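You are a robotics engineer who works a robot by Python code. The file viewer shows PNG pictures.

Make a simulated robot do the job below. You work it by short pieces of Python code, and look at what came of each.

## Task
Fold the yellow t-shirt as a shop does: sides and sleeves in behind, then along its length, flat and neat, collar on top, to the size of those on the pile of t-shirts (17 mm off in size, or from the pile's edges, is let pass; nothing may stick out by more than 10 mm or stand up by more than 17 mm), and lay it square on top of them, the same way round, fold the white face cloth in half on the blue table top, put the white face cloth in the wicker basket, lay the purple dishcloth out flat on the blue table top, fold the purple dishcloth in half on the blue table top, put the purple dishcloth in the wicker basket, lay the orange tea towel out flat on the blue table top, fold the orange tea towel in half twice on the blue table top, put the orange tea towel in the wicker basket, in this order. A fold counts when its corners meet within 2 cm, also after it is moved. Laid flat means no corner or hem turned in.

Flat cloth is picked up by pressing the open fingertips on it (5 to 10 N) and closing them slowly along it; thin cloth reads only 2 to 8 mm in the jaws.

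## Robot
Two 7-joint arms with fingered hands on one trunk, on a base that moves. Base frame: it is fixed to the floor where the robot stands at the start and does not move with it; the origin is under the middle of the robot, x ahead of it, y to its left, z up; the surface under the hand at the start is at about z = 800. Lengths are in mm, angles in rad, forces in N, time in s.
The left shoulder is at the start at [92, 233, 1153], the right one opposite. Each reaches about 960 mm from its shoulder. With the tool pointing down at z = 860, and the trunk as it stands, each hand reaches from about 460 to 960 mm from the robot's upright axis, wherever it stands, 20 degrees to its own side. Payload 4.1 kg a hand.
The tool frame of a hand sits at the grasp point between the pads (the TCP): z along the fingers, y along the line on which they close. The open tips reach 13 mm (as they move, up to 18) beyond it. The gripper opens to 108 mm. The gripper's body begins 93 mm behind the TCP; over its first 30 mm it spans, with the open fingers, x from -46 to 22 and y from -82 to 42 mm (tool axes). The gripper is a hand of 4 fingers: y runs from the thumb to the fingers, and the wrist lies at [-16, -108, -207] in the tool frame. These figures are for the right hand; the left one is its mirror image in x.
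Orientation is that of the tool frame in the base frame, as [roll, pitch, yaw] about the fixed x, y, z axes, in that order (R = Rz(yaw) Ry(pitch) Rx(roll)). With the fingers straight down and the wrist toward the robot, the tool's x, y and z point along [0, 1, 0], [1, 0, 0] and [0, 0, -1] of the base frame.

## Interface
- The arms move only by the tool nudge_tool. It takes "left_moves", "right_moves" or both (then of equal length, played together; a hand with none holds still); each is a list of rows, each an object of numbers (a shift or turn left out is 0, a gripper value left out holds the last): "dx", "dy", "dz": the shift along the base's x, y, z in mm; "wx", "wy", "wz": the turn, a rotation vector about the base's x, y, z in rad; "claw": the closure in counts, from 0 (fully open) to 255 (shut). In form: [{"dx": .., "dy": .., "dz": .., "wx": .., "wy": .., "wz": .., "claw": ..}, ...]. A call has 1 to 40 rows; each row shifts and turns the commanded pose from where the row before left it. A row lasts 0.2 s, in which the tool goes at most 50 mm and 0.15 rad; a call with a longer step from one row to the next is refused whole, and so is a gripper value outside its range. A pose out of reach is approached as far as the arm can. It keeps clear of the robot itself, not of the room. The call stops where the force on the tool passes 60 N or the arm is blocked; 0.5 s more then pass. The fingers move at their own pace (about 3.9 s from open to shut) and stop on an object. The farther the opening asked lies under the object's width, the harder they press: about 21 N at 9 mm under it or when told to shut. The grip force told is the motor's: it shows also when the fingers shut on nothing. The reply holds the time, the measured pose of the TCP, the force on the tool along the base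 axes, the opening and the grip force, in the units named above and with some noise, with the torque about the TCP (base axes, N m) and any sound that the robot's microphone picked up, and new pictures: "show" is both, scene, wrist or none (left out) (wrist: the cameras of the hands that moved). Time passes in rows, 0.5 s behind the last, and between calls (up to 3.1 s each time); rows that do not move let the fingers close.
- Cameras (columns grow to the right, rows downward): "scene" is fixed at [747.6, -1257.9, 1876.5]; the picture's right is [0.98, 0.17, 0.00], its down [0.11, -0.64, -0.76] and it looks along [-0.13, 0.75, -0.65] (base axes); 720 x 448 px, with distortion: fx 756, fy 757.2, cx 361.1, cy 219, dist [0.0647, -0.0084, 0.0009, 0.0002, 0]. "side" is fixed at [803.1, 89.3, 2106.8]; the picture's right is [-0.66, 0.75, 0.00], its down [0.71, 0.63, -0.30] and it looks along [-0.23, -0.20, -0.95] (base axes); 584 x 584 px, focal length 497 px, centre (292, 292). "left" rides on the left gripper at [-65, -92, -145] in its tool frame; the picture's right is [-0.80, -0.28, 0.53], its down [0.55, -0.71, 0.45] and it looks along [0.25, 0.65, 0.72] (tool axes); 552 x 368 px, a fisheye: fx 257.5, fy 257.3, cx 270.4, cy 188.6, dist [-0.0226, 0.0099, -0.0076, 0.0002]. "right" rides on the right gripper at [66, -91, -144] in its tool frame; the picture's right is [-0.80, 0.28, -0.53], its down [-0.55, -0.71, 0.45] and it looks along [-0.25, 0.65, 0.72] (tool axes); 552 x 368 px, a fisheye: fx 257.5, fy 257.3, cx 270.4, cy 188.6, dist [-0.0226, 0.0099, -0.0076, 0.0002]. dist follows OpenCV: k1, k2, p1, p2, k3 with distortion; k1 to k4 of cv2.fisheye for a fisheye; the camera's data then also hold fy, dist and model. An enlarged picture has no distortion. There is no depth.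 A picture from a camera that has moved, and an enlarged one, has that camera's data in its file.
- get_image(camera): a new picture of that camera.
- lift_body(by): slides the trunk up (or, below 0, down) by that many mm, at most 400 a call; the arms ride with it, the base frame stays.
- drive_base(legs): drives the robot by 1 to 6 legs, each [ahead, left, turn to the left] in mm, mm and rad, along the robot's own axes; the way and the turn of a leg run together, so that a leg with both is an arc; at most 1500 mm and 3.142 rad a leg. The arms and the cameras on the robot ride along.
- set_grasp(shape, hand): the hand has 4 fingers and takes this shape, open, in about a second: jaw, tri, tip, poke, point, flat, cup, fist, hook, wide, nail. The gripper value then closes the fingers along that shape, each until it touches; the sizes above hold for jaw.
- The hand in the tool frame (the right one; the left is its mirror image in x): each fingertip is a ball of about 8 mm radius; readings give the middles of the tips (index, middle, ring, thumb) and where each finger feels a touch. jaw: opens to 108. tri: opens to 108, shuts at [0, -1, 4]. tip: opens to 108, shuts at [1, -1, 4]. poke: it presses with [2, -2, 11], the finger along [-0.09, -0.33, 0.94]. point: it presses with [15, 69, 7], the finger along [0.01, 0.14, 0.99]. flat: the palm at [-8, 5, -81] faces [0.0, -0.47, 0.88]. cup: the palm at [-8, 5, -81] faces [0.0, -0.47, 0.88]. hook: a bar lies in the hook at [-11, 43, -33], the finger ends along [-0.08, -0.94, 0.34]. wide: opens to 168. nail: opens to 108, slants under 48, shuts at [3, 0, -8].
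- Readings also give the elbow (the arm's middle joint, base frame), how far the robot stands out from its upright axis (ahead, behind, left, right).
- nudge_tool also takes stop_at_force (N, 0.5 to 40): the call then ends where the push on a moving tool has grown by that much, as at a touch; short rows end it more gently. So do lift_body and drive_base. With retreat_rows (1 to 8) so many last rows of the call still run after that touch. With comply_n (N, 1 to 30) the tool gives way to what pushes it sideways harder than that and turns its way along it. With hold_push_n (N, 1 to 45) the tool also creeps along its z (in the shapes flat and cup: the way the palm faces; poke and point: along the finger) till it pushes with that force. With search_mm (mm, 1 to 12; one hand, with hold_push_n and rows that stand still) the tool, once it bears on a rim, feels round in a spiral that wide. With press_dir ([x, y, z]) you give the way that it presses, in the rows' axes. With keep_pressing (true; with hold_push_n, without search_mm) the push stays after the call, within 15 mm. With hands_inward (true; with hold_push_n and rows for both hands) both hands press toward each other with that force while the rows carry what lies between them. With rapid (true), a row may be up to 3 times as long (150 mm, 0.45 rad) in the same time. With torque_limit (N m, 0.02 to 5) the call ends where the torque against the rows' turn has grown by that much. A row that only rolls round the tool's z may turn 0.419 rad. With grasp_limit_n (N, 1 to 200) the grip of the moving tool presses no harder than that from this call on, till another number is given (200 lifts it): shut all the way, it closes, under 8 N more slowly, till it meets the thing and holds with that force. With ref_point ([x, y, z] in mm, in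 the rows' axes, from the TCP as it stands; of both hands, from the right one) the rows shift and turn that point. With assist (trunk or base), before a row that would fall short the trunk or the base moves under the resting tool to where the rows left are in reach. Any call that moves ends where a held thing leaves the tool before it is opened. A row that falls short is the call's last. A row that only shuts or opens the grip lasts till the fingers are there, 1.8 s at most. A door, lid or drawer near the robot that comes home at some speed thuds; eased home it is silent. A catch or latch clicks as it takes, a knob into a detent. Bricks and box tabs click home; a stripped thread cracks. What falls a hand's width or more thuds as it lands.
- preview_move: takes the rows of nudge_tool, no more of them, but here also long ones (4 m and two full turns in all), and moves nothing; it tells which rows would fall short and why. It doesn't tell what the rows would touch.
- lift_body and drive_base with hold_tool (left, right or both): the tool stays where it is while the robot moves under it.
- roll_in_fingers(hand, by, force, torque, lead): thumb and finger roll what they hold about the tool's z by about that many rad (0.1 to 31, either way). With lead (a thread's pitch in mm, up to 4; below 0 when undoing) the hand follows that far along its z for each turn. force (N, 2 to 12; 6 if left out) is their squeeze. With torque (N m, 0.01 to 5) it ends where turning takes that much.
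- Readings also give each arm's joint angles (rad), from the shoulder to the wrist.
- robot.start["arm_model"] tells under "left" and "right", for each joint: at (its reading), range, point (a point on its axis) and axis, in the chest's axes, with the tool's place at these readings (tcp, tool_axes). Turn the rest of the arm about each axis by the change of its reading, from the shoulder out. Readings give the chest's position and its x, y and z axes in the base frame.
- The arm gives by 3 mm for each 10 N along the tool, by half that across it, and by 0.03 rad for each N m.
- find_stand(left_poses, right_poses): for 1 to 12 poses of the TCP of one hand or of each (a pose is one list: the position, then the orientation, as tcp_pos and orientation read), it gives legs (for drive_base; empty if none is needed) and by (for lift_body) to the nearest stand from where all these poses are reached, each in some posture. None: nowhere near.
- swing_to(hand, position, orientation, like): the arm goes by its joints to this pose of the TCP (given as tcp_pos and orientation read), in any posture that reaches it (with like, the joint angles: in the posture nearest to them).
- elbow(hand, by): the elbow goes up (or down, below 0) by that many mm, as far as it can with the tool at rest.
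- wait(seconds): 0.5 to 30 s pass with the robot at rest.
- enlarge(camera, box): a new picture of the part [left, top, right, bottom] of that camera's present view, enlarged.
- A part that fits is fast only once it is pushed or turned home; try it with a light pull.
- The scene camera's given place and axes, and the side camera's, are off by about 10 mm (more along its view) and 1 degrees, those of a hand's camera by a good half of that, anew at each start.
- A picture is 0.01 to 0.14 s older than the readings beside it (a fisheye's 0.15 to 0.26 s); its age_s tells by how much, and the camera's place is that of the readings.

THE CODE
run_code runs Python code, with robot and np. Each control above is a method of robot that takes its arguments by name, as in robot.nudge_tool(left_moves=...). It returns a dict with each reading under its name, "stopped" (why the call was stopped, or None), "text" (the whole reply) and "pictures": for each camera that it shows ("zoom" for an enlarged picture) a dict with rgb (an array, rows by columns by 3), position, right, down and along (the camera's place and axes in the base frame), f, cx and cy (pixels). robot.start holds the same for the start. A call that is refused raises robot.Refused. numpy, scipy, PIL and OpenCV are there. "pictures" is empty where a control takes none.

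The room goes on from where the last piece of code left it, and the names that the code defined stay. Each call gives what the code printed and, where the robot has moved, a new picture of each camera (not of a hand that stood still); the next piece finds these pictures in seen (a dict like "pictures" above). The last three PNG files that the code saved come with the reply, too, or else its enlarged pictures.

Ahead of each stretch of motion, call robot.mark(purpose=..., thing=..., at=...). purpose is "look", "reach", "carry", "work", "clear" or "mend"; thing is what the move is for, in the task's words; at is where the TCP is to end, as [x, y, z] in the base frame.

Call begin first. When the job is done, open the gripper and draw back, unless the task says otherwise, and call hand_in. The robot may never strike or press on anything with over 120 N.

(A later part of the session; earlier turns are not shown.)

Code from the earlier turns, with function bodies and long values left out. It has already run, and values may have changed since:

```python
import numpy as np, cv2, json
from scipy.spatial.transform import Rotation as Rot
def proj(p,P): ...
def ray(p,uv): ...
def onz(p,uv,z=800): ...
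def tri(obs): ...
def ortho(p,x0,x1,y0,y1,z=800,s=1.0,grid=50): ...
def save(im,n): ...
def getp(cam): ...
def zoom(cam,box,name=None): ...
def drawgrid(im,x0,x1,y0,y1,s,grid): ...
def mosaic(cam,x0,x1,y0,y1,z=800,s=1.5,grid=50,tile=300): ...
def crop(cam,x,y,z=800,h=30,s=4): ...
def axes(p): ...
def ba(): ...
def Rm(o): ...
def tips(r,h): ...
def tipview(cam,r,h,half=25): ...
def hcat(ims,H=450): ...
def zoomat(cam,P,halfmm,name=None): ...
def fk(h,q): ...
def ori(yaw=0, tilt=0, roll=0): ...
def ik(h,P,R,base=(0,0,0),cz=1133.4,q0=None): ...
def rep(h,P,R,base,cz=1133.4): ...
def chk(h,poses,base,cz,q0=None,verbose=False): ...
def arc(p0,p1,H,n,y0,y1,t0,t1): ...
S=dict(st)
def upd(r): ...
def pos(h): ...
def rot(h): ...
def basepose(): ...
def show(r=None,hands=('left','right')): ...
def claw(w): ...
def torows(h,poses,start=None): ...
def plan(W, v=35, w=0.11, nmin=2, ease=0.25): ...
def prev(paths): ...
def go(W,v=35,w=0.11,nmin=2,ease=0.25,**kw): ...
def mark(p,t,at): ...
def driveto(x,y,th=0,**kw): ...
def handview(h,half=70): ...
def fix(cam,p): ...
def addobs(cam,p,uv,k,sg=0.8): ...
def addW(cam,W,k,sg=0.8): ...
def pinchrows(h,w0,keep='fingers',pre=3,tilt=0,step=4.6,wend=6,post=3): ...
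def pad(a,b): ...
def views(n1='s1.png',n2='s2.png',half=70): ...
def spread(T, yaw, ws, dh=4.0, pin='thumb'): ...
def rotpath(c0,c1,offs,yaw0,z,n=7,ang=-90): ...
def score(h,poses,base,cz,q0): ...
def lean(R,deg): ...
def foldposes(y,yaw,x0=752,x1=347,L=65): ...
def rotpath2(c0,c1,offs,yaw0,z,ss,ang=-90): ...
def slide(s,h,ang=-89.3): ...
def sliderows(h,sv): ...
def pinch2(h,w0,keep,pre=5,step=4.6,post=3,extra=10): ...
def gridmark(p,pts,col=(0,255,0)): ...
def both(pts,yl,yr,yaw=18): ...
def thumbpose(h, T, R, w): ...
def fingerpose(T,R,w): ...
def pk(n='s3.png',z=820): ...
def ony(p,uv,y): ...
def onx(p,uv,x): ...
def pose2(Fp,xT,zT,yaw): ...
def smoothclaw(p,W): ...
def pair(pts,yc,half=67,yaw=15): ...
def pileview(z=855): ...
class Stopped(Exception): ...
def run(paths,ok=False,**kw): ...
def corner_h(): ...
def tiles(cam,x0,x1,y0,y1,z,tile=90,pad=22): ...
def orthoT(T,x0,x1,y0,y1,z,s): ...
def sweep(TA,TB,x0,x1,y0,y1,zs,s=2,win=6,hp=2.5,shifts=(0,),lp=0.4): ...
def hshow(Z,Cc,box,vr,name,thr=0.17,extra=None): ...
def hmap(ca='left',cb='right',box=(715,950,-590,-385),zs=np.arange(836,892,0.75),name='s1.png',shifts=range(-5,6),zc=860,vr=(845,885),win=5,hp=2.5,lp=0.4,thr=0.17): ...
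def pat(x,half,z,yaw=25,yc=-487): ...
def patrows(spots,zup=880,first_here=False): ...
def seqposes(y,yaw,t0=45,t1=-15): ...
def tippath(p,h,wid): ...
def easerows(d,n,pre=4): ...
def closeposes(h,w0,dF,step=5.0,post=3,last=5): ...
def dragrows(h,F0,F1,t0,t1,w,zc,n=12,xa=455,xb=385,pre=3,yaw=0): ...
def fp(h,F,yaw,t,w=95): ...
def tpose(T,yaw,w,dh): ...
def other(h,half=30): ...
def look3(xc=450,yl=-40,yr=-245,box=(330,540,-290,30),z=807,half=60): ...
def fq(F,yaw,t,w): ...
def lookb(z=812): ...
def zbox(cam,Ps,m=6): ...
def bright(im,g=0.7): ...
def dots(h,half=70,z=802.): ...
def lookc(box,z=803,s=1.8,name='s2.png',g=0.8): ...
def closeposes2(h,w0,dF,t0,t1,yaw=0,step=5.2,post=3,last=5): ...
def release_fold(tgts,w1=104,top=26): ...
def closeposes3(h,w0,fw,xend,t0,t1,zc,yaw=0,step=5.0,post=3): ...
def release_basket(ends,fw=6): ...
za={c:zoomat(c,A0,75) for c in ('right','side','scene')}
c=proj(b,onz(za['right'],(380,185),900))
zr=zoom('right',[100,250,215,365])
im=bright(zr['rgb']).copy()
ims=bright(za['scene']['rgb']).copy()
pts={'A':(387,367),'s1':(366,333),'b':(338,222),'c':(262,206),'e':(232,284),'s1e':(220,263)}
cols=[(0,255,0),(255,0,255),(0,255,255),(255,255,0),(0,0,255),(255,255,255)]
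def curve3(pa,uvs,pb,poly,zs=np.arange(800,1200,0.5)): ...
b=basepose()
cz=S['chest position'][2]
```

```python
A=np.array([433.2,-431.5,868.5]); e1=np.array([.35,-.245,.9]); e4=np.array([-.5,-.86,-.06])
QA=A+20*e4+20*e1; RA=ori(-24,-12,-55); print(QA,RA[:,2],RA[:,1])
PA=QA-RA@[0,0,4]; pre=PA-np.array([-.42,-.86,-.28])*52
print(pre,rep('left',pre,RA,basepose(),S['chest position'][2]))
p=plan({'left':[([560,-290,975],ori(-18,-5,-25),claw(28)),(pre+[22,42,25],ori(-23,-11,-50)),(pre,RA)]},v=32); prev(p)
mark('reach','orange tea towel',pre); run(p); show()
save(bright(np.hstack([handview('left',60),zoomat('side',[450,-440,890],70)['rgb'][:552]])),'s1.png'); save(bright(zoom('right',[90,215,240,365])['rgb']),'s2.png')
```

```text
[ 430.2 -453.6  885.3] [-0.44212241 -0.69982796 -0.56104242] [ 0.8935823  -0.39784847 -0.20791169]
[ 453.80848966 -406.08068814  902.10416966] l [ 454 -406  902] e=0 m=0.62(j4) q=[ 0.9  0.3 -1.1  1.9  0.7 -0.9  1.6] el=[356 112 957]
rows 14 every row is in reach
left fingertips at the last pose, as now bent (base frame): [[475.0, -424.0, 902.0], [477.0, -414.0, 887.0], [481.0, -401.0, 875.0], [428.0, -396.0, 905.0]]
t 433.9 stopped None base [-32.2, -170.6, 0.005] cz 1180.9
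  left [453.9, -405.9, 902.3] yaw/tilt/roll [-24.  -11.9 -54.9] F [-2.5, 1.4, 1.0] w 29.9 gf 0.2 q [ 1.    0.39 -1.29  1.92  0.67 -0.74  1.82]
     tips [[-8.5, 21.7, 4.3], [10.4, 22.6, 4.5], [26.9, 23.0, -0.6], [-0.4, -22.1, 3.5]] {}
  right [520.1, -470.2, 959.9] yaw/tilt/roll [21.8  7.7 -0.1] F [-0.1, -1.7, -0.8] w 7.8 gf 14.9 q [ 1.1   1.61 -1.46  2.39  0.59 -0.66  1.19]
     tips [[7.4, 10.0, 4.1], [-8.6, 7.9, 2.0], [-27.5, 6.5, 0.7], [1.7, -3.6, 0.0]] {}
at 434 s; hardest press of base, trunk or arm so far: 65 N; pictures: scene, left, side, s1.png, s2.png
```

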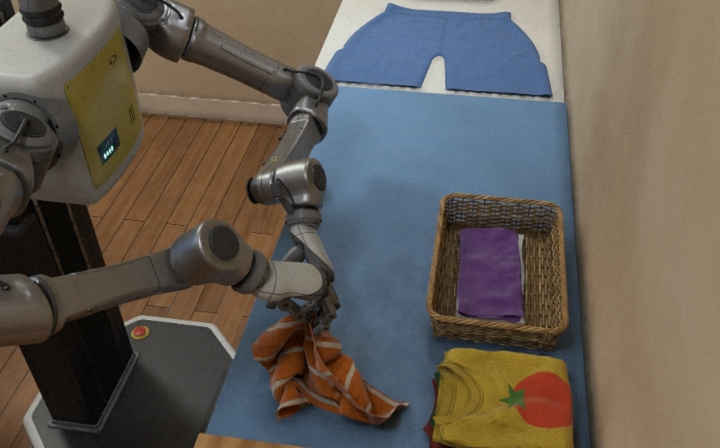

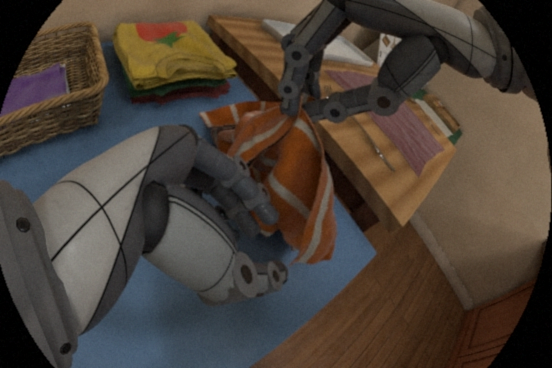

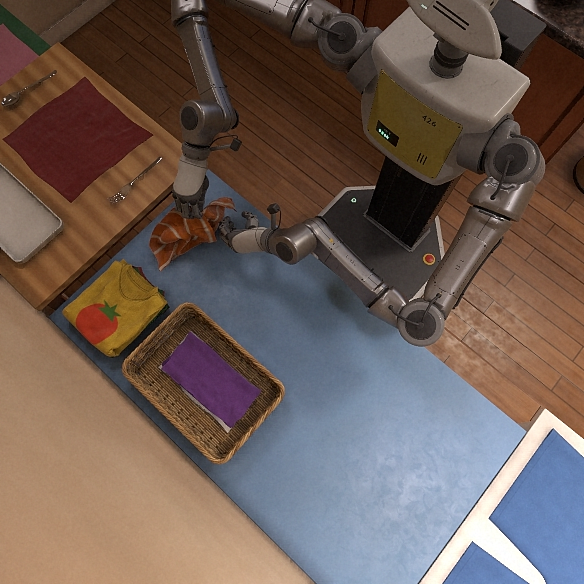

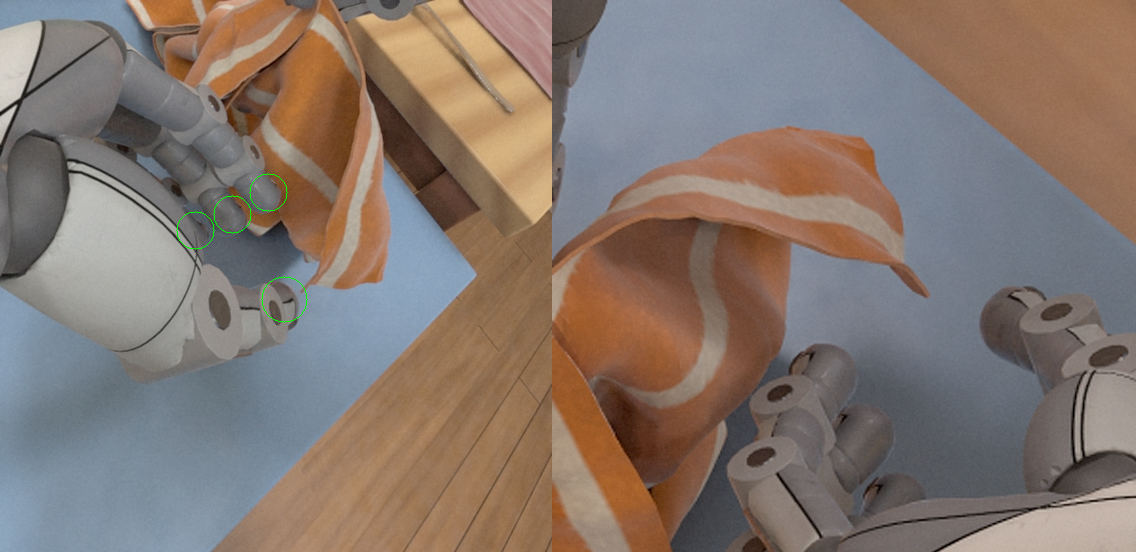

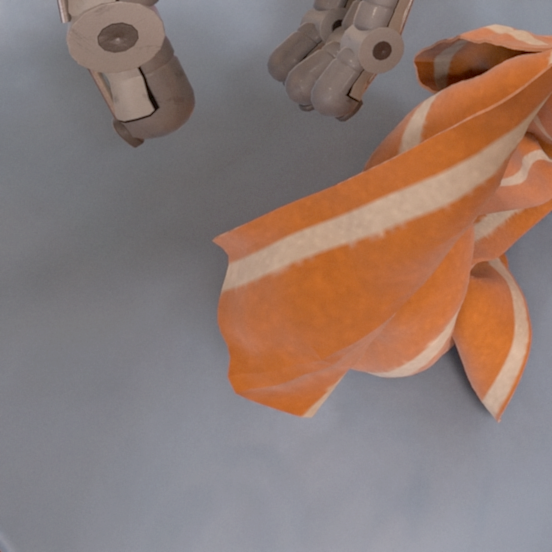

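```python
zl=zoomat('left',[440,-450,890],45); zs2=zoomat('side',[450,-445,890],55)
ims=[]
for p_ in (zl,zs2):
    im=bright(p_['rgb']).copy()
    for t in PA+np.array(S['left_fingertips'])@RA.T:
        uv=proj(p_,t); rad=8*p_['f']/((t-p_['position'])@p_['along']); cv2.circle(im,tuple(int(round(a)) for a in uv),int(round(rad)),(0,255,0),1)
    for q in (A,QA): cv2.circle(im,tuple(int(round(a)) for a in proj(p_,q)),3,(0,0,255),-1)
    ims.append(im[:552])
save(np.hstack(ims),'s1.png'); print(PA+np.array(S['left_fingertips'])@RA.T)
```

```text
[[ 448.79758579 -467.48597013  887.43064224]
 [ 450.98205622 -456.77138555  871.98765787]
 [ 454.87648641 -443.57261251  861.545158  ]
 [ 410.64180945 -444.69493879  890.49587022]]
at 434 s; hardest press of base, trunk or arm so far: 65 N; pictures: s1.png
```

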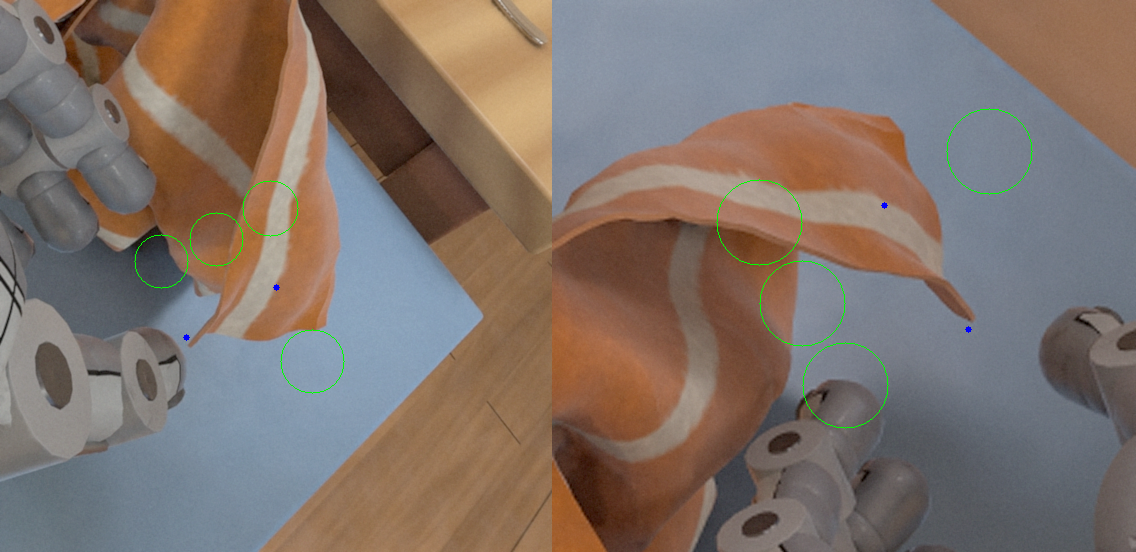

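```python
mark('reach','orange tea towel',PA)
p=plan({'left':[(PA-4*RA[:,1],RA)]},v=13,ease=0.3)['left']
ws=[24,18,12,6,0,0,0,0]
for i,w in enumerate(ws): p.append((PA-4*RA[:,1]*max(0,1-(i+1)/4),RA,claw(w)))
run({'left':p},grasp_limit_n=18); show(hands=('left',))
save(bright(np.hstack([zoomat('left',pos('left'),40)['rgb'],zoomat('side',[450,-445,890],60)['rgb'][:552]])),'s1.png'); save(bright(zoom('right',[90,215,240,365])['rgb']),'s2.png')
```

```text
t 438.5 stopped None base [-32.1, -170.6, 0.005] cz 1182.4
  left [432.2, -450.8, 888.0] yaw/tilt/roll [-24.1 -11.8 -55.2] F [-2.1, 1.3, 0.6] w 0.0 gf 17.7 q [ 0.97  0.27 -1.32  1.85  0.58 -0.75  1.86]
     tips [[-12.2, 3.3, 4.3], [7.8, 0.8, 5.6], [27.5, 1.2, 0.2], [-2.1, -2.2, 3.0]] {}
at 439 s; hardest press of base, trunk or arm so far: 65 N; pictures: scene, left, side, s1.png, s2.png
```

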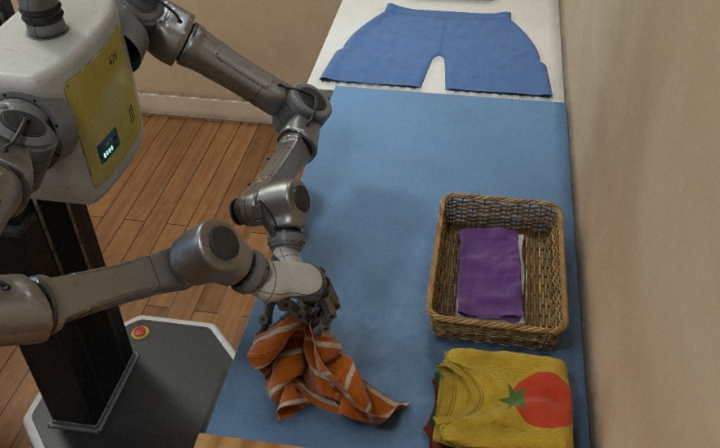

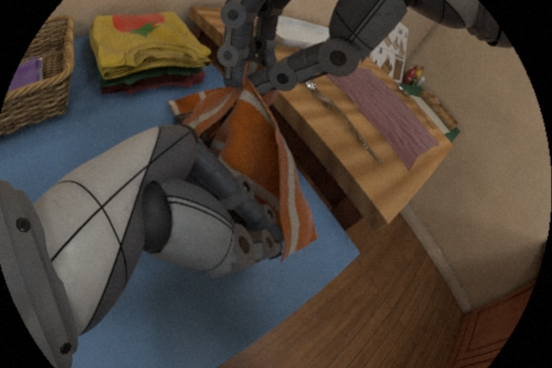

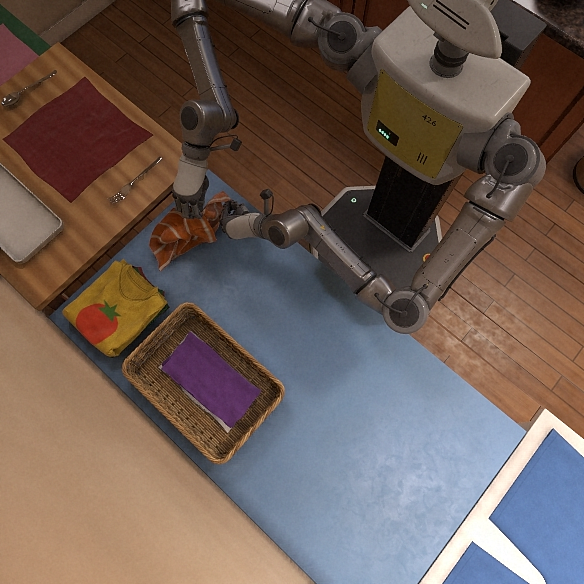

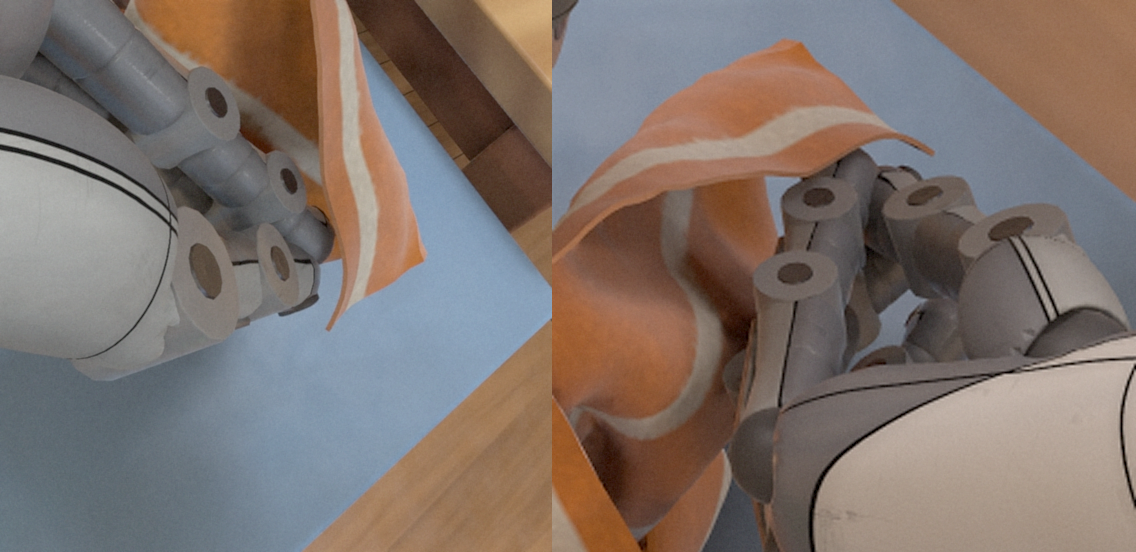

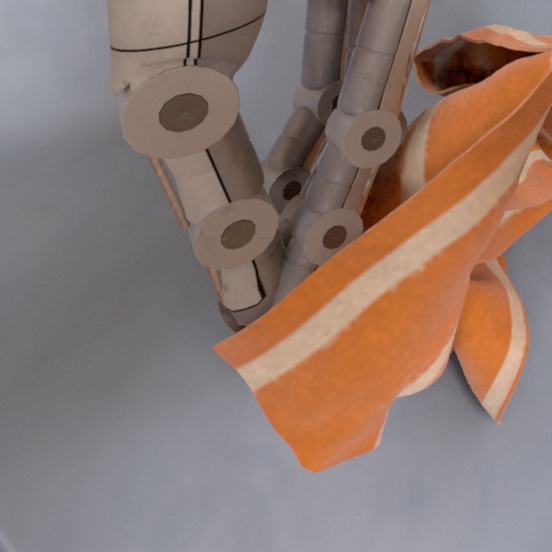

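```python
np.set_printoptions(suppress=True)
zl=zoomat('left',pos('left'),40); zs2=zoomat('side',[450,-445,890],60); zr=zoom('right',[90,215,240,365])
for n,(a,b_,c) in {'A':((329,330),(382,154),(213,349)),'b':((425,258),(240,41),(315,472)),'s':((355,305),(325,120),(246,380))}.items():
    print(n,tri([(zl,a),(zs2,b_),(zr,c)]))
print(curve3(zs2,[(360,141),(330,138),(290,158),(240,174),(190,180),(140,188),(90,202),(40,225)],zr,[(213,349),(245,328),(315,268),(400,200),(470,135),(552,55)],np.arange(860,980,0.5)))
print(tips(S,'left'))
save(bright(zoomat('scene',[450,-460,890],70)['rgb']),'s1.png')
```

```text
A (array([ 412.92369719, -456.05894003,  882.82235643]), [np.float64(0.9185651126268259), np.float64(0.6258208467987605), np.float64(1.5200907315908023)])
b (array([ 413.52964578, -497.90897188,  879.63305575]), [np.float64(0.7971634729759852), np.float64(1.5647320986314435), np.float64(2.203181249106548)])
s (array([ 414.47487103, -469.0308374 ,  881.0581771 ]), [np.float64(1.7248257934632363), np.float64(1.5887994696000165), np.float64(1.2989427777684623)])
[[ 416.1 -457.2  892.     0.3]
 [ 422.5 -458.1  901.     0.5]
 [ 432.9 -458.4  906.5    0.2]
 [ 444.9 -459.3  915.5    0.6]
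 [ 456.  -460.2  927.5    0.9]
 [ 467.9 -459.7  941.5    0.5]
 [ 479.9 -459.1  953.5    0.4]
 [ 492.3 -458.4  962.5    0.6]]
[[ 432.27396898 -462.32707791  894.73357287]
 [ 431.06396833 -450.45560179  878.43805345]
 [ 435.38142226 -435.21644497  865.53310513]
 [ 428.74095455 -453.26398752  888.46235275]]
at 441 s; hardest press of base, trunk or arm so far: 65 N; pictures: s1.png
```

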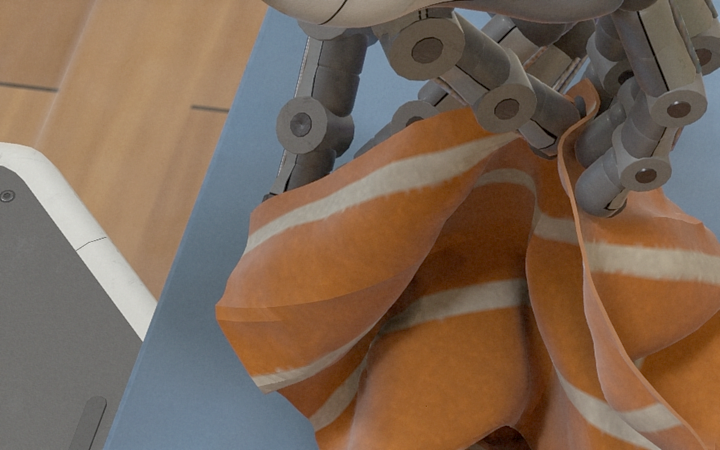

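```python
RA=ori(-26,-24,-72); print(RA[:,2],RA[:,1],RA[:,0])
pre=np.array([446,-412,888.]); print(rep('left',pre,RA,basepose(),S['chest position'][2]))
p=plan({'left':[([440,-432,887],ori(-25,-17,-62),claw(14)),(pre,RA,claw(34))]},v=11,w=0.07); p['left']+=[p['left'][-1]]*2; prev(p)
mark('mend','orange tea towel',pre); run(p); show(hands=('left',))
zl=zoomat('left',[440,-450,885],50); zs2=zoomat('side',[450,-445,890],60); zr=zoom('right',[90,215,240,365])
save(bright(np.hstack([zl['rgb'],zs2['rgb'][:552]])),'s1.png'); save(bright(zr['rgb']),'s2.png')
```

```text
[-0.52988384 -0.79970571 -0.28230107] [ 0.82108922 -0.40047197 -0.40673664] [-0.21221595  0.44731754 -0.86883336]
l [ 446 -412  888] e=0 m=0.68(j4) q=[ 0.8  0.3 -1.1  1.8  0.9 -0.7  1.7] el=[331 116 929]
rows 9 every row is in reach
left fingertips at the last pose, as now bent (base frame): [[448.0, -419.0, 887.0], [442.0, -411.0, 879.0], [441.0, -400.0, 864.0], [441.0, -415.0, 890.0]]
t 445.5 stopped None base [-32.1, -170.6, 0.005] cz 1182.4
  left [446.1, -411.8, 887.9] yaw/tilt/roll [-25.6 -24.1 -71.8] F [-1.5, 0.4, 1.1] w 34.3 gf 0.1 q [ 0.89  0.38 -1.25  1.86  0.85 -0.56  1.86]
     tips [[-9.0, 24.9, 3.7], [9.9, 25.0, 4.0], [28.2, 25.1, 0.2], [1.3, -25.7, 2.8]] {}
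at 446 s; hardest press of base, trunk or arm so far: 65 N; pictures: scene, left, side, s1.png, s2.png
```

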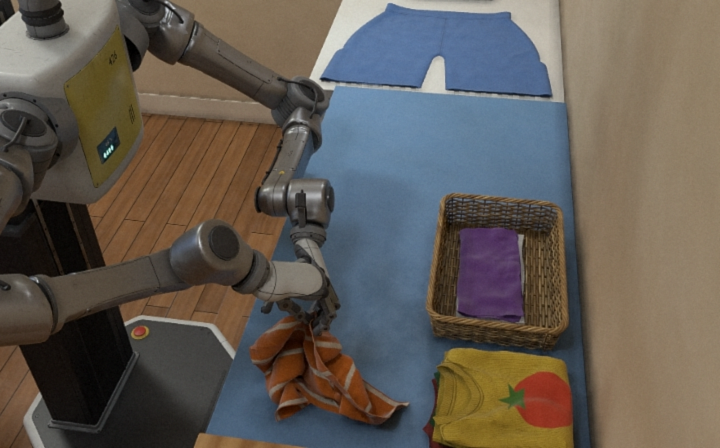

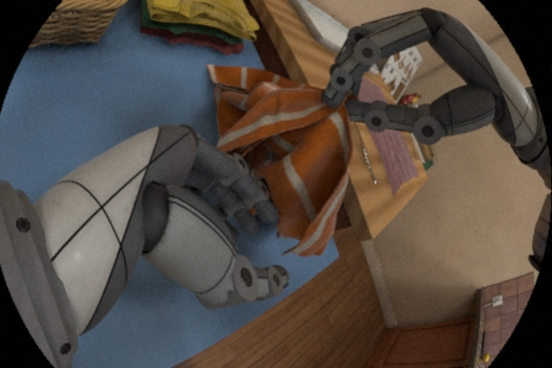

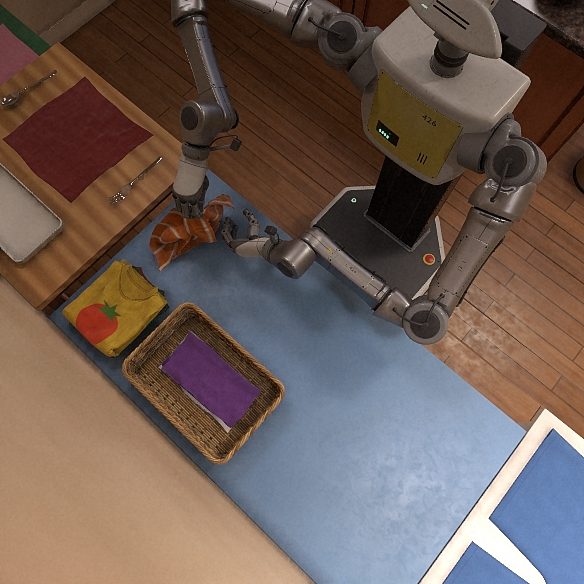

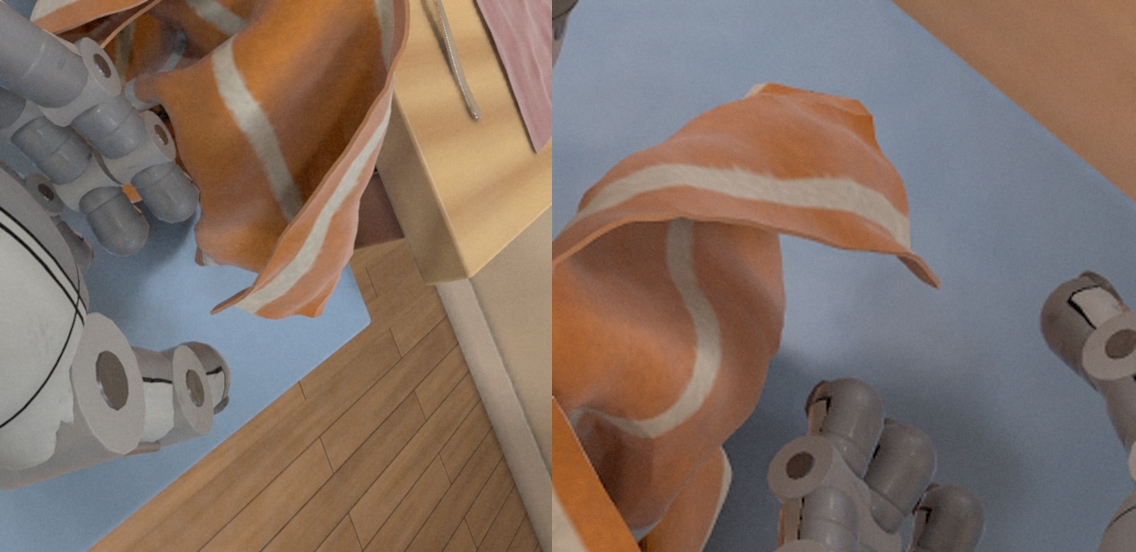

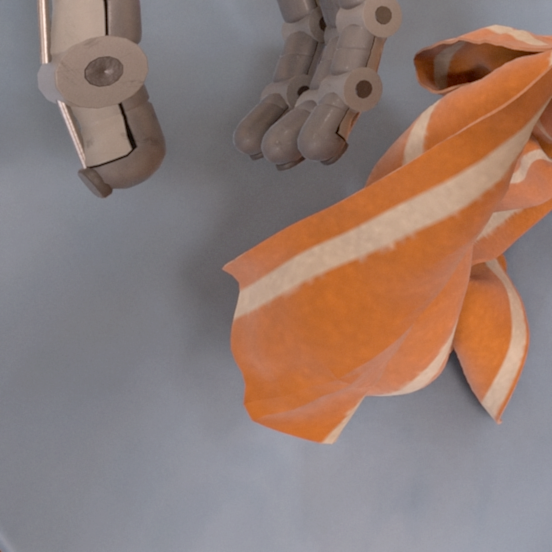

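```python
A,e=tri([(zl,(212,310)),(zs2,(387,289)),(zr,(223,268))]); print('A',A,e)
zz=np.arange(820,980,0.5)
hem=curve3(zs2,[(370,272),(345,253),(310,247),(270,238),(230,232),(180,222),(130,219),(70,232)],zl,[(212,310),(250,285),(290,228),(330,180),(365,122),(392,75),(407,20)],zz)
e4p=curve3(zs2,[(356,232),(350,190),(325,150),(316,113)],zl,[(222,312),(245,308),(270,318),(300,315),(320,316)],np.arange(855,900,0.5))
st=curve3(zs2,[(128,230),(132,270),(150,320),(155,360),(135,405),(100,430)],zl,[(292,218),(278,175),(255,125),(230,85),(222,50),(232,38)],zz)
pl=curve3(zs2,[(228,240),(233,300),(225,350),(205,400),(170,445)],zl,[(200,262),(196,245),(200,205),(180,160),(170,115),(158,100),(135,100)],zz)
for n,a in (('hem',hem),('e4',e4p),('stripe2',st),('pleat edge',pl)): print(n); print(np.c_[a,np.round((a[:,:3]-A)@RA,1)])
```

```text
A [ 428.76266264 -440.49569712  867.43023224] [np.float64(0.2839751759256591), np.float64(0.3975249645586716), np.float64(0.4901553475523089)]
hem
[[ 437.9 -432.5  898.     0.1  -24.9   -8.1  -19.9]
 [ 434.  -445.3  884.     0.1  -17.7   -0.5   -3.6]
 [ 441.2 -446.5  895.5    0.2  -29.7    1.2   -9.7]
 [ 449.2 -447.9  909.     0.2  -43.8    2.8  -16.6]
 [ 458.6 -446.8  926.5    0.3  -60.5    3.   -27.4]
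 [ 465.5 -452.6  933.     0.2  -70.2    8.3  -28.3]
 [ 475.  -454.8  945.     0.4  -83.6   12.1  -35. ]
 [ 486.7 -458.1  952.     2.3  -93.6   20.2  -40.5]]
e4
[[ 424.5 -453.5  869.     0.2   -6.3    1.1   12.2]
 [ 418.7 -460.7  870.     0.1   -9.1   -1.2   20.8]
 [ 414.7 -472.1  867.5    0.2  -11.2    1.1   32.7]
 [ 412.5 -475.6  876.     0.2  -19.7   -2.8   34.3]]
stripe2
[[ 457.7 -485.5  876.     0.2  -33.7   38.3   18.2]
 [ 465.9 -474.9  884.     0.3  -37.7   37.5    3.2]
 [ 474.4 -459.3  895.     0.1  -42.    33.8  -16.9]
 [ 481.7 -449.6  901.     0.1  -44.5   33.5  -30.2]
 [ 492.  -444.8  903.     0.3  -46.2   39.2  -40.1]
 [ 500.7 -445.9  903.5    1.4  -49.    46.6  -44. ]]
pleat edge
[[ 429.7 -493.6  821.    21.7   16.4   40.9   55.1]
 [ 442.4 -477.7  832.5    0.1   10.8   40.3   32.4]
 [ 459.9 -458.1  861.5    0.3   -9.3   35.    -0.7]
 [ 472.6 -450.4  868.     0.3  -14.2   39.7  -15.5]
 [ 486.2 -446.   874.     0.1  -20.4   46.7  -27.9]]
at 446 s; hardest press of base, trunk or arm so far: 65 N; pictures: none, as the robot has not moved
```

```python
def inA(F,th,w=34):
    R=RA@Rot.from_euler('x',th,degrees=True).as_matrix(); return fingerpose(A+RA@np.array(F,float),R,w)
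W=[inA([-22,17,-27],-18),inA([-25,15.5,-8],-25),inA([-25,15.5,14],-25)]
for a in W: print(rep('left',a[0],a[1],basepose(),S['chest position'][2]))
p=plan({'left':W},v=13,w=0.09); prev(p)
mark('mend','orange tea towel',W[-1][0]); run(p); show(hands=('left',))
save(bright(np.hstack([zoomat('left',pos('left'),45)['rgb'],zoomat('side',[440,-450,890],60)['rgb'][:552]])),'s1.png'); save(bright(zoom('right',[90,215,240,365])['rgb']),'s2.png')
```

```text
l [ 439 -429  896] e=0 m=0.53(j2) q=[ 0.6  0.1 -1.1  1.9  0.3 -1.   1.9] el=[270  70 872]
l [ 427 -447  893] e=0 m=0.46(j2) q=[ 0.6  0.1 -1.2  1.9  0.1 -1.   2.1] el=[255  46 863]
l [ 416 -465  887] e=0 m=0.46(j2) q=[ 0.6  0.1 -1.2  1.9  0.  -1.   2.2] el=[270  41 873]
rows 10 every row is in reach
left fingertips at the last pose, as now bent (base frame): [[441.0, -473.0, 886.0], [437.0, -465.0, 870.0], [434.0, -453.0, 856.0], [389.0, -466.0, 890.0]]
t 448.0 stopped None base [-32.1, -170.6, 0.005] cz 1182.9
  left [415.5, -465.0, 887.1] yaw/tilt/roll [ -1.5 -14.8 -63.9] F [-1.7, 1.9, 0.5] w 34.3 gf 0.1 q [ 0.61  0.08 -1.23  1.88  0.01 -1.02  2.19]
     tips [[-9.0, 24.9, 3.7], [9.9, 25.0, 4.0], [28.2, 25.1, 0.2], [1.3, -25.7, 2.8]] {}
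at 448 s; hardest press of base, trunk or arm so far: 65 N; pictures: scene, left, side, s1.png, s2.png
```

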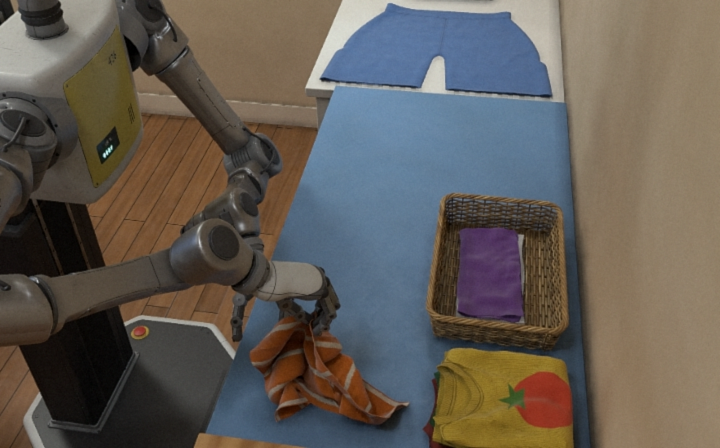

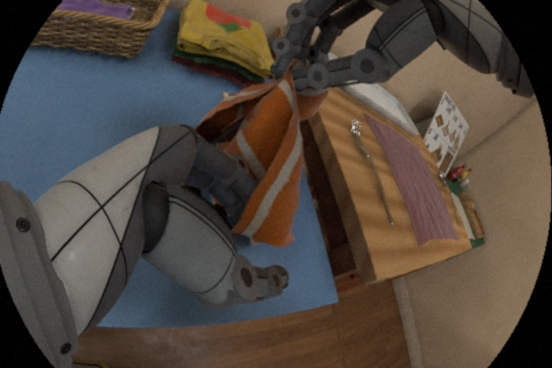

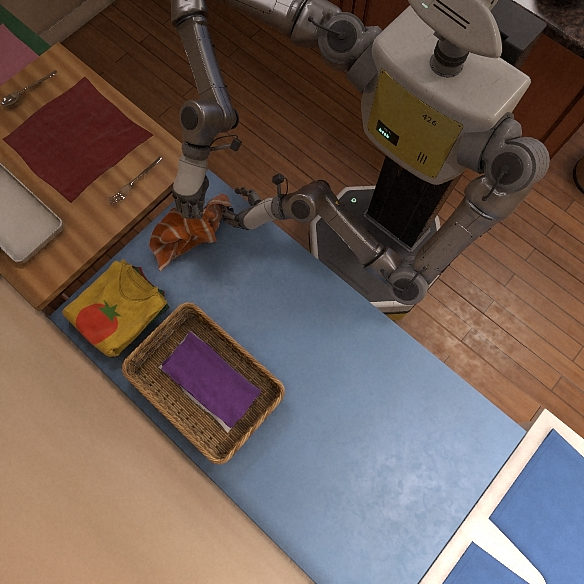

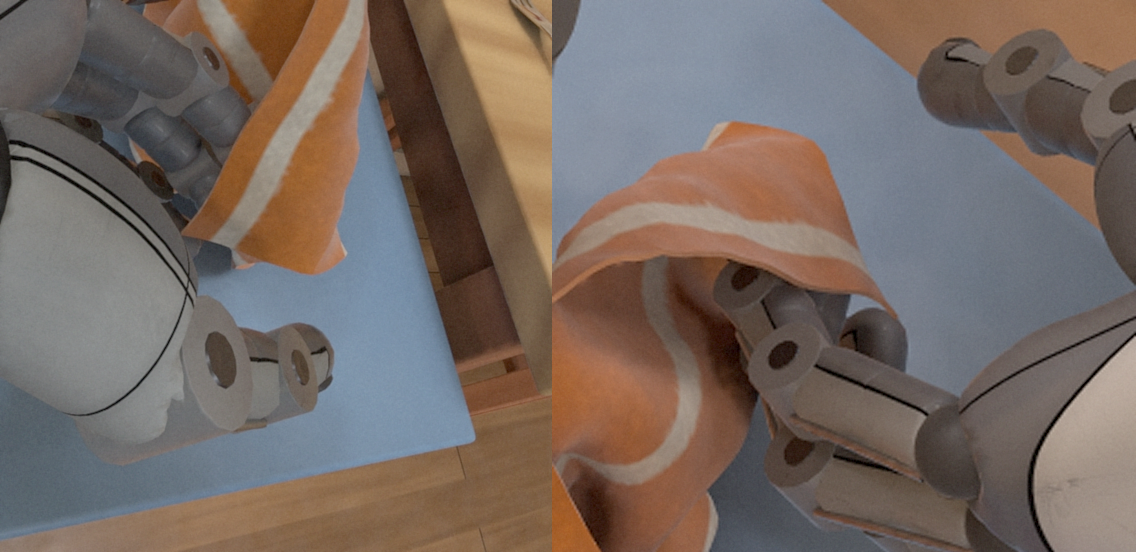

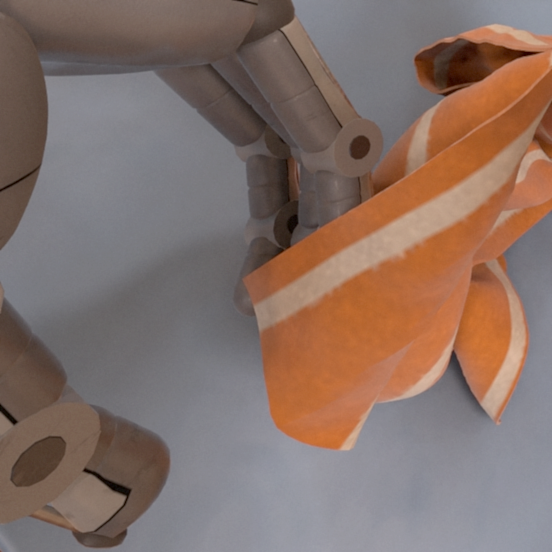

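```python
R=rot('left'); F0=pos('left')+R@[0,25,4]; out=[]
ws=[29,23,17,11,5,0,0,0,0]
for i,w in enumerate(ws):
    P,_,c=fingerpose(F0-R[:,1]*5*min(1,(i+1)/5),R,max(w,2)); out.append((P,R,claw(w)))
run({'left':out},grasp_limit_n=18); show(hands=('left',))
save(bright(np.hstack([zoomat('left',pos('left'),45)['rgb'],zoomat('side',[440,-450,890],60)['rgb'][:552]])),'s1.png'); save(bright(zoom('right',[90,215,240,365])['rgb']),'s2.png')
```

```text
t 450.3 stopped None base [-32.1, -170.6, 0.005] cz 1182.5
  left [426.1, -465.0, 883.9] yaw/tilt/roll [ -1.5 -14.8 -63.9] F [-2.1, 1.3, -0.2] w 0.0 gf 18.3 q [ 0.63  0.09 -1.23  1.86  0.02 -1.    2.19]
     tips [[-13.0, 3.3, 4.4], [8.7, -2.0, 3.3], [27.9, 0.1, 0.8], [-0.4, -5.8, 3.9]] {}
at 451 s; hardest press of base, trunk or arm so far: 65 N; pictures: scene, left, side, s1.png, s2.png
```

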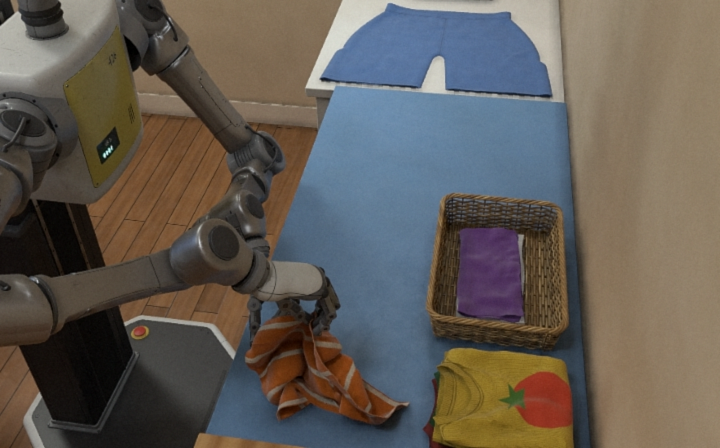

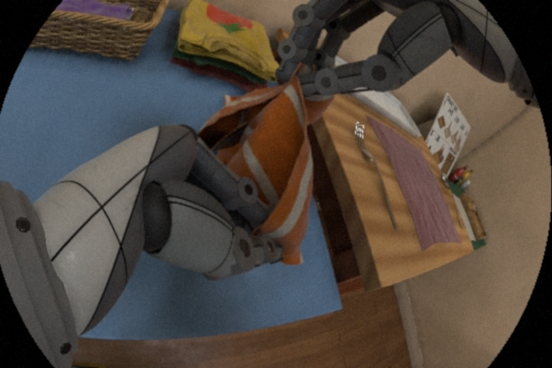

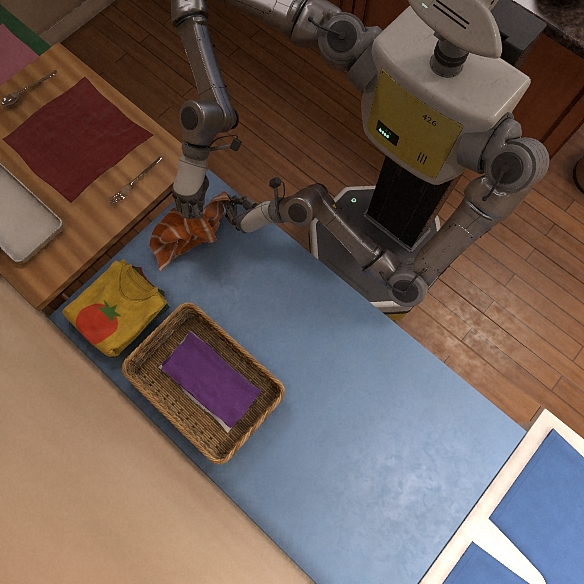

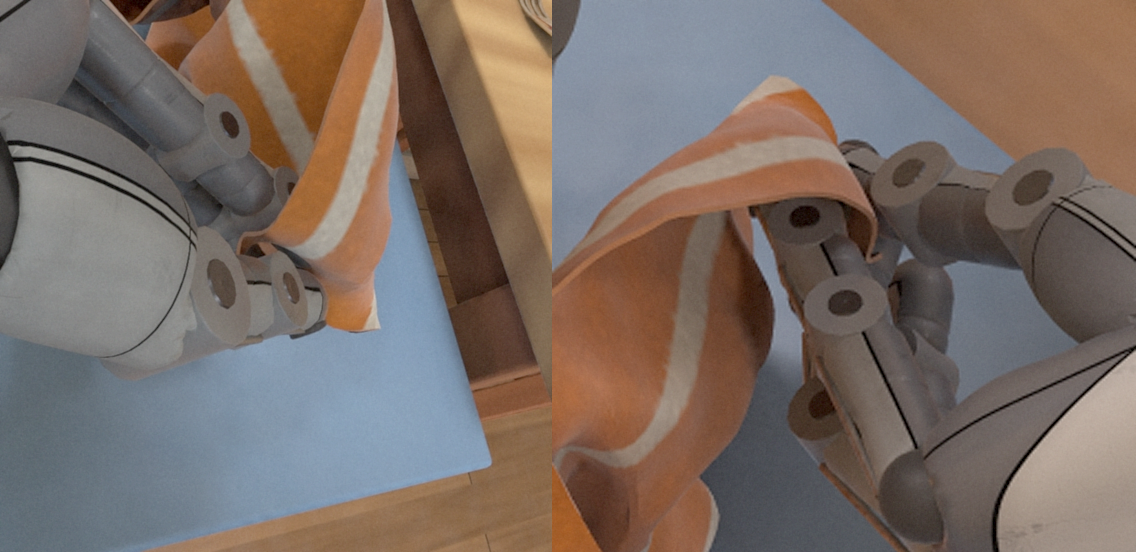

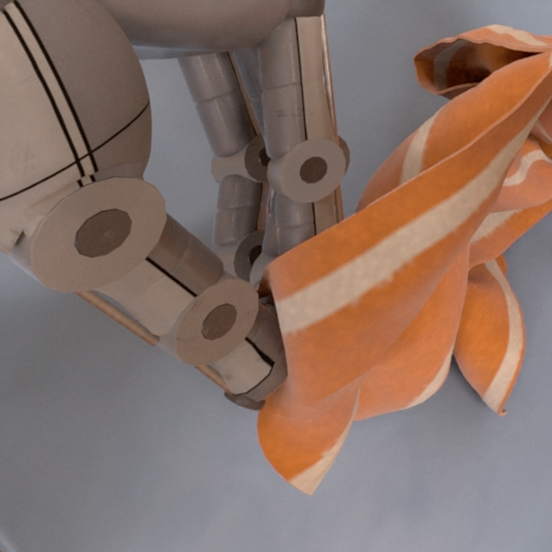

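```python
W=[([440,-412,903],ori(-3,-9,-52)),([488,-368,938],ori(-5,0,-36))]
p=plan({'left':W},v=20,w=0.09); prev(p)
mark('work','orange tea towel',W[-1][0]); run(p); show()
save(bright(np.hstack([zoomat('left',pos('left'),45)['rgb'],zoomat('side',[500,-420,930],90)['rgb'][:552]])),'s1.png'); save(bright(zoomat('right',[500,-410,935],70)['rgb']),'s2.png')
```

```text
rows 9 every row is in reach
left fingertips at the last pose, as now bent (base frame): [[492.0, -381.0, 940.0], [486.0, -363.0, 929.0], [490.0, -346.0, 921.0], [482.0, -371.0, 935.0]]
t 453.1 stopped None base [-32.2, -170.6, 0.005] cz 1181.5
  left [487.5, -368.5, 938.0] yaw/tilt/roll [ -5.3  -0.  -36.2] F [-1.0, 0.6, -0.8] w 0.0 gf 18.1 q [ 0.98  0.32 -1.22  2.06  0.33 -1.34  1.91]
     tips [[-12.3, -0.5, 2.9], [10.0, -3.7, 1.7], [27.9, 0.1, 0.8], [-2.7, -5.4, 2.7]] {}
  right [520.1, -470.3, 959.8] yaw/tilt/roll [21.8  7.7 -0.1] F [-0.1, -1.3, 0.1] w 7.8 gf 14.9 q [ 1.09  1.61 -1.46  2.39  0.58 -0.66  1.19]
     tips [[7.4, 10.0, 4.1], [-8.6, 7.9, 2.0], [-27.5, 6.5, 0.7], [1.7, -3.6, 0.0]] {}
at 453 s; hardest press of base, trunk or arm so far: 65 N; pictures: scene, left, side, s1.png, s2.png
```

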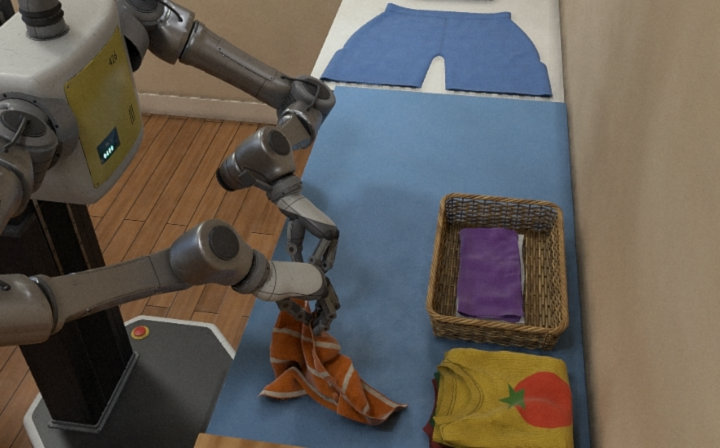

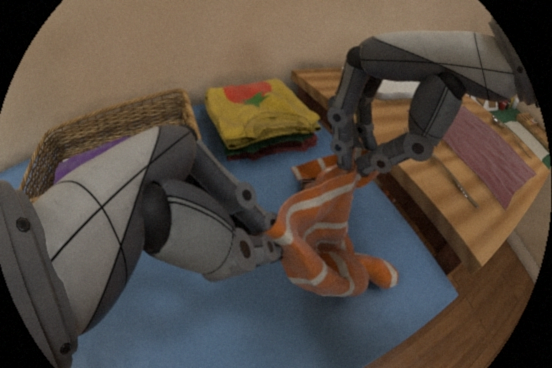

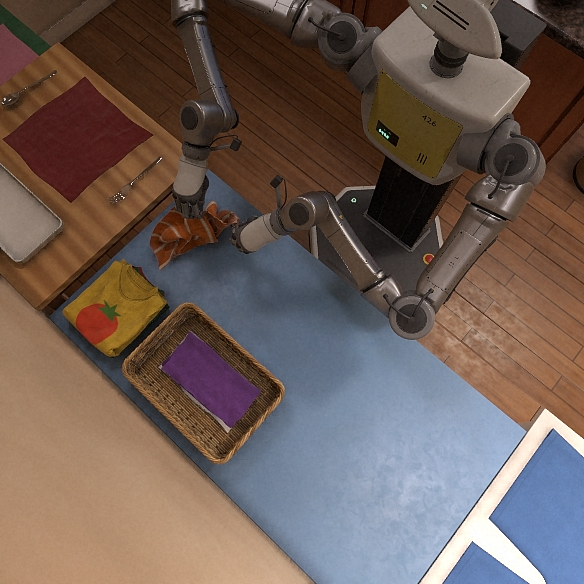

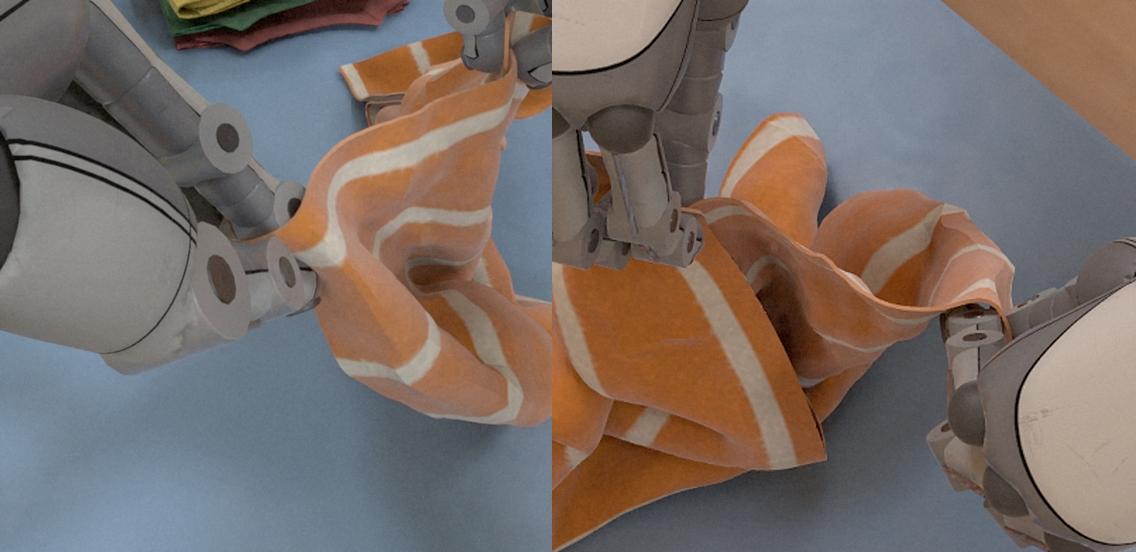

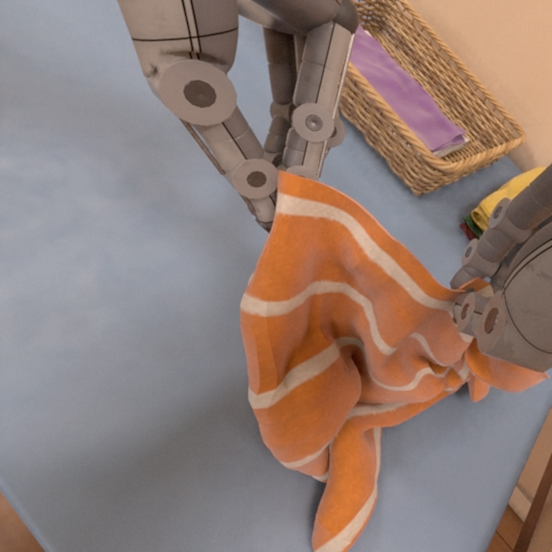

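```python
save(bright(np.hstack([zoomat('left',pos('left'),22)['rgb'],zoomat('side',pos('left'),40)['rgb'][:552]])),'s1.png'); save(bright(np.hstack([zoomat('right',pos('left'),30)['rgb'],zoomat('left',pos('right'),35)['rgb']])),'s2.png')
save(bright(zoomat('scene',[510,-470,890],110)['rgb']),'s3.png'); print(S['text'][:700])
```

```text
clock: 453.1
left_tcp_pos: [487.5, -368.5, 938.0]
left_orientation: [3.142, 0.632, 1.478]
left_contact_force: [-1.0, 0.6, -0.8]
left_wrist_torque: [-0.05, -0.34, 0.16]
left_grip_width: 0.0
left_gripper_force: 18.1
left_shape: jaw
left_fingertips: [[-12.3, -0.5, 2.9], [10.0, -3.7, 1.7], [27.9, 0.1, 0.8], [-2.7, -5.4, 2.7]]
left_joint angles: [0.984, 0.319, -1.215, 2.059, 0.328, -1.339, 1.909]
left_elbow: [382.0, 101.0, 990.9]
right_tcp_pos: [520.1, -470.3, 959.8]
right_orientation: [3.007, 0.002, 1.951]
right_contact_force: [-0.1, -1.3, 0.1]
right_wrist_torque: [0.16, -0.11, 0.04]
right_grip_width: 7.8
right_gripper_force: 14.9
right_shape: jaw
right_fingertips: [[7.4, 10.0, 4.1], [-8.6, 7.9,
at 453 s; hardest press of base, trunk or arm so far: 65 N; pictures: s1.png, s2.png, s3.png
```

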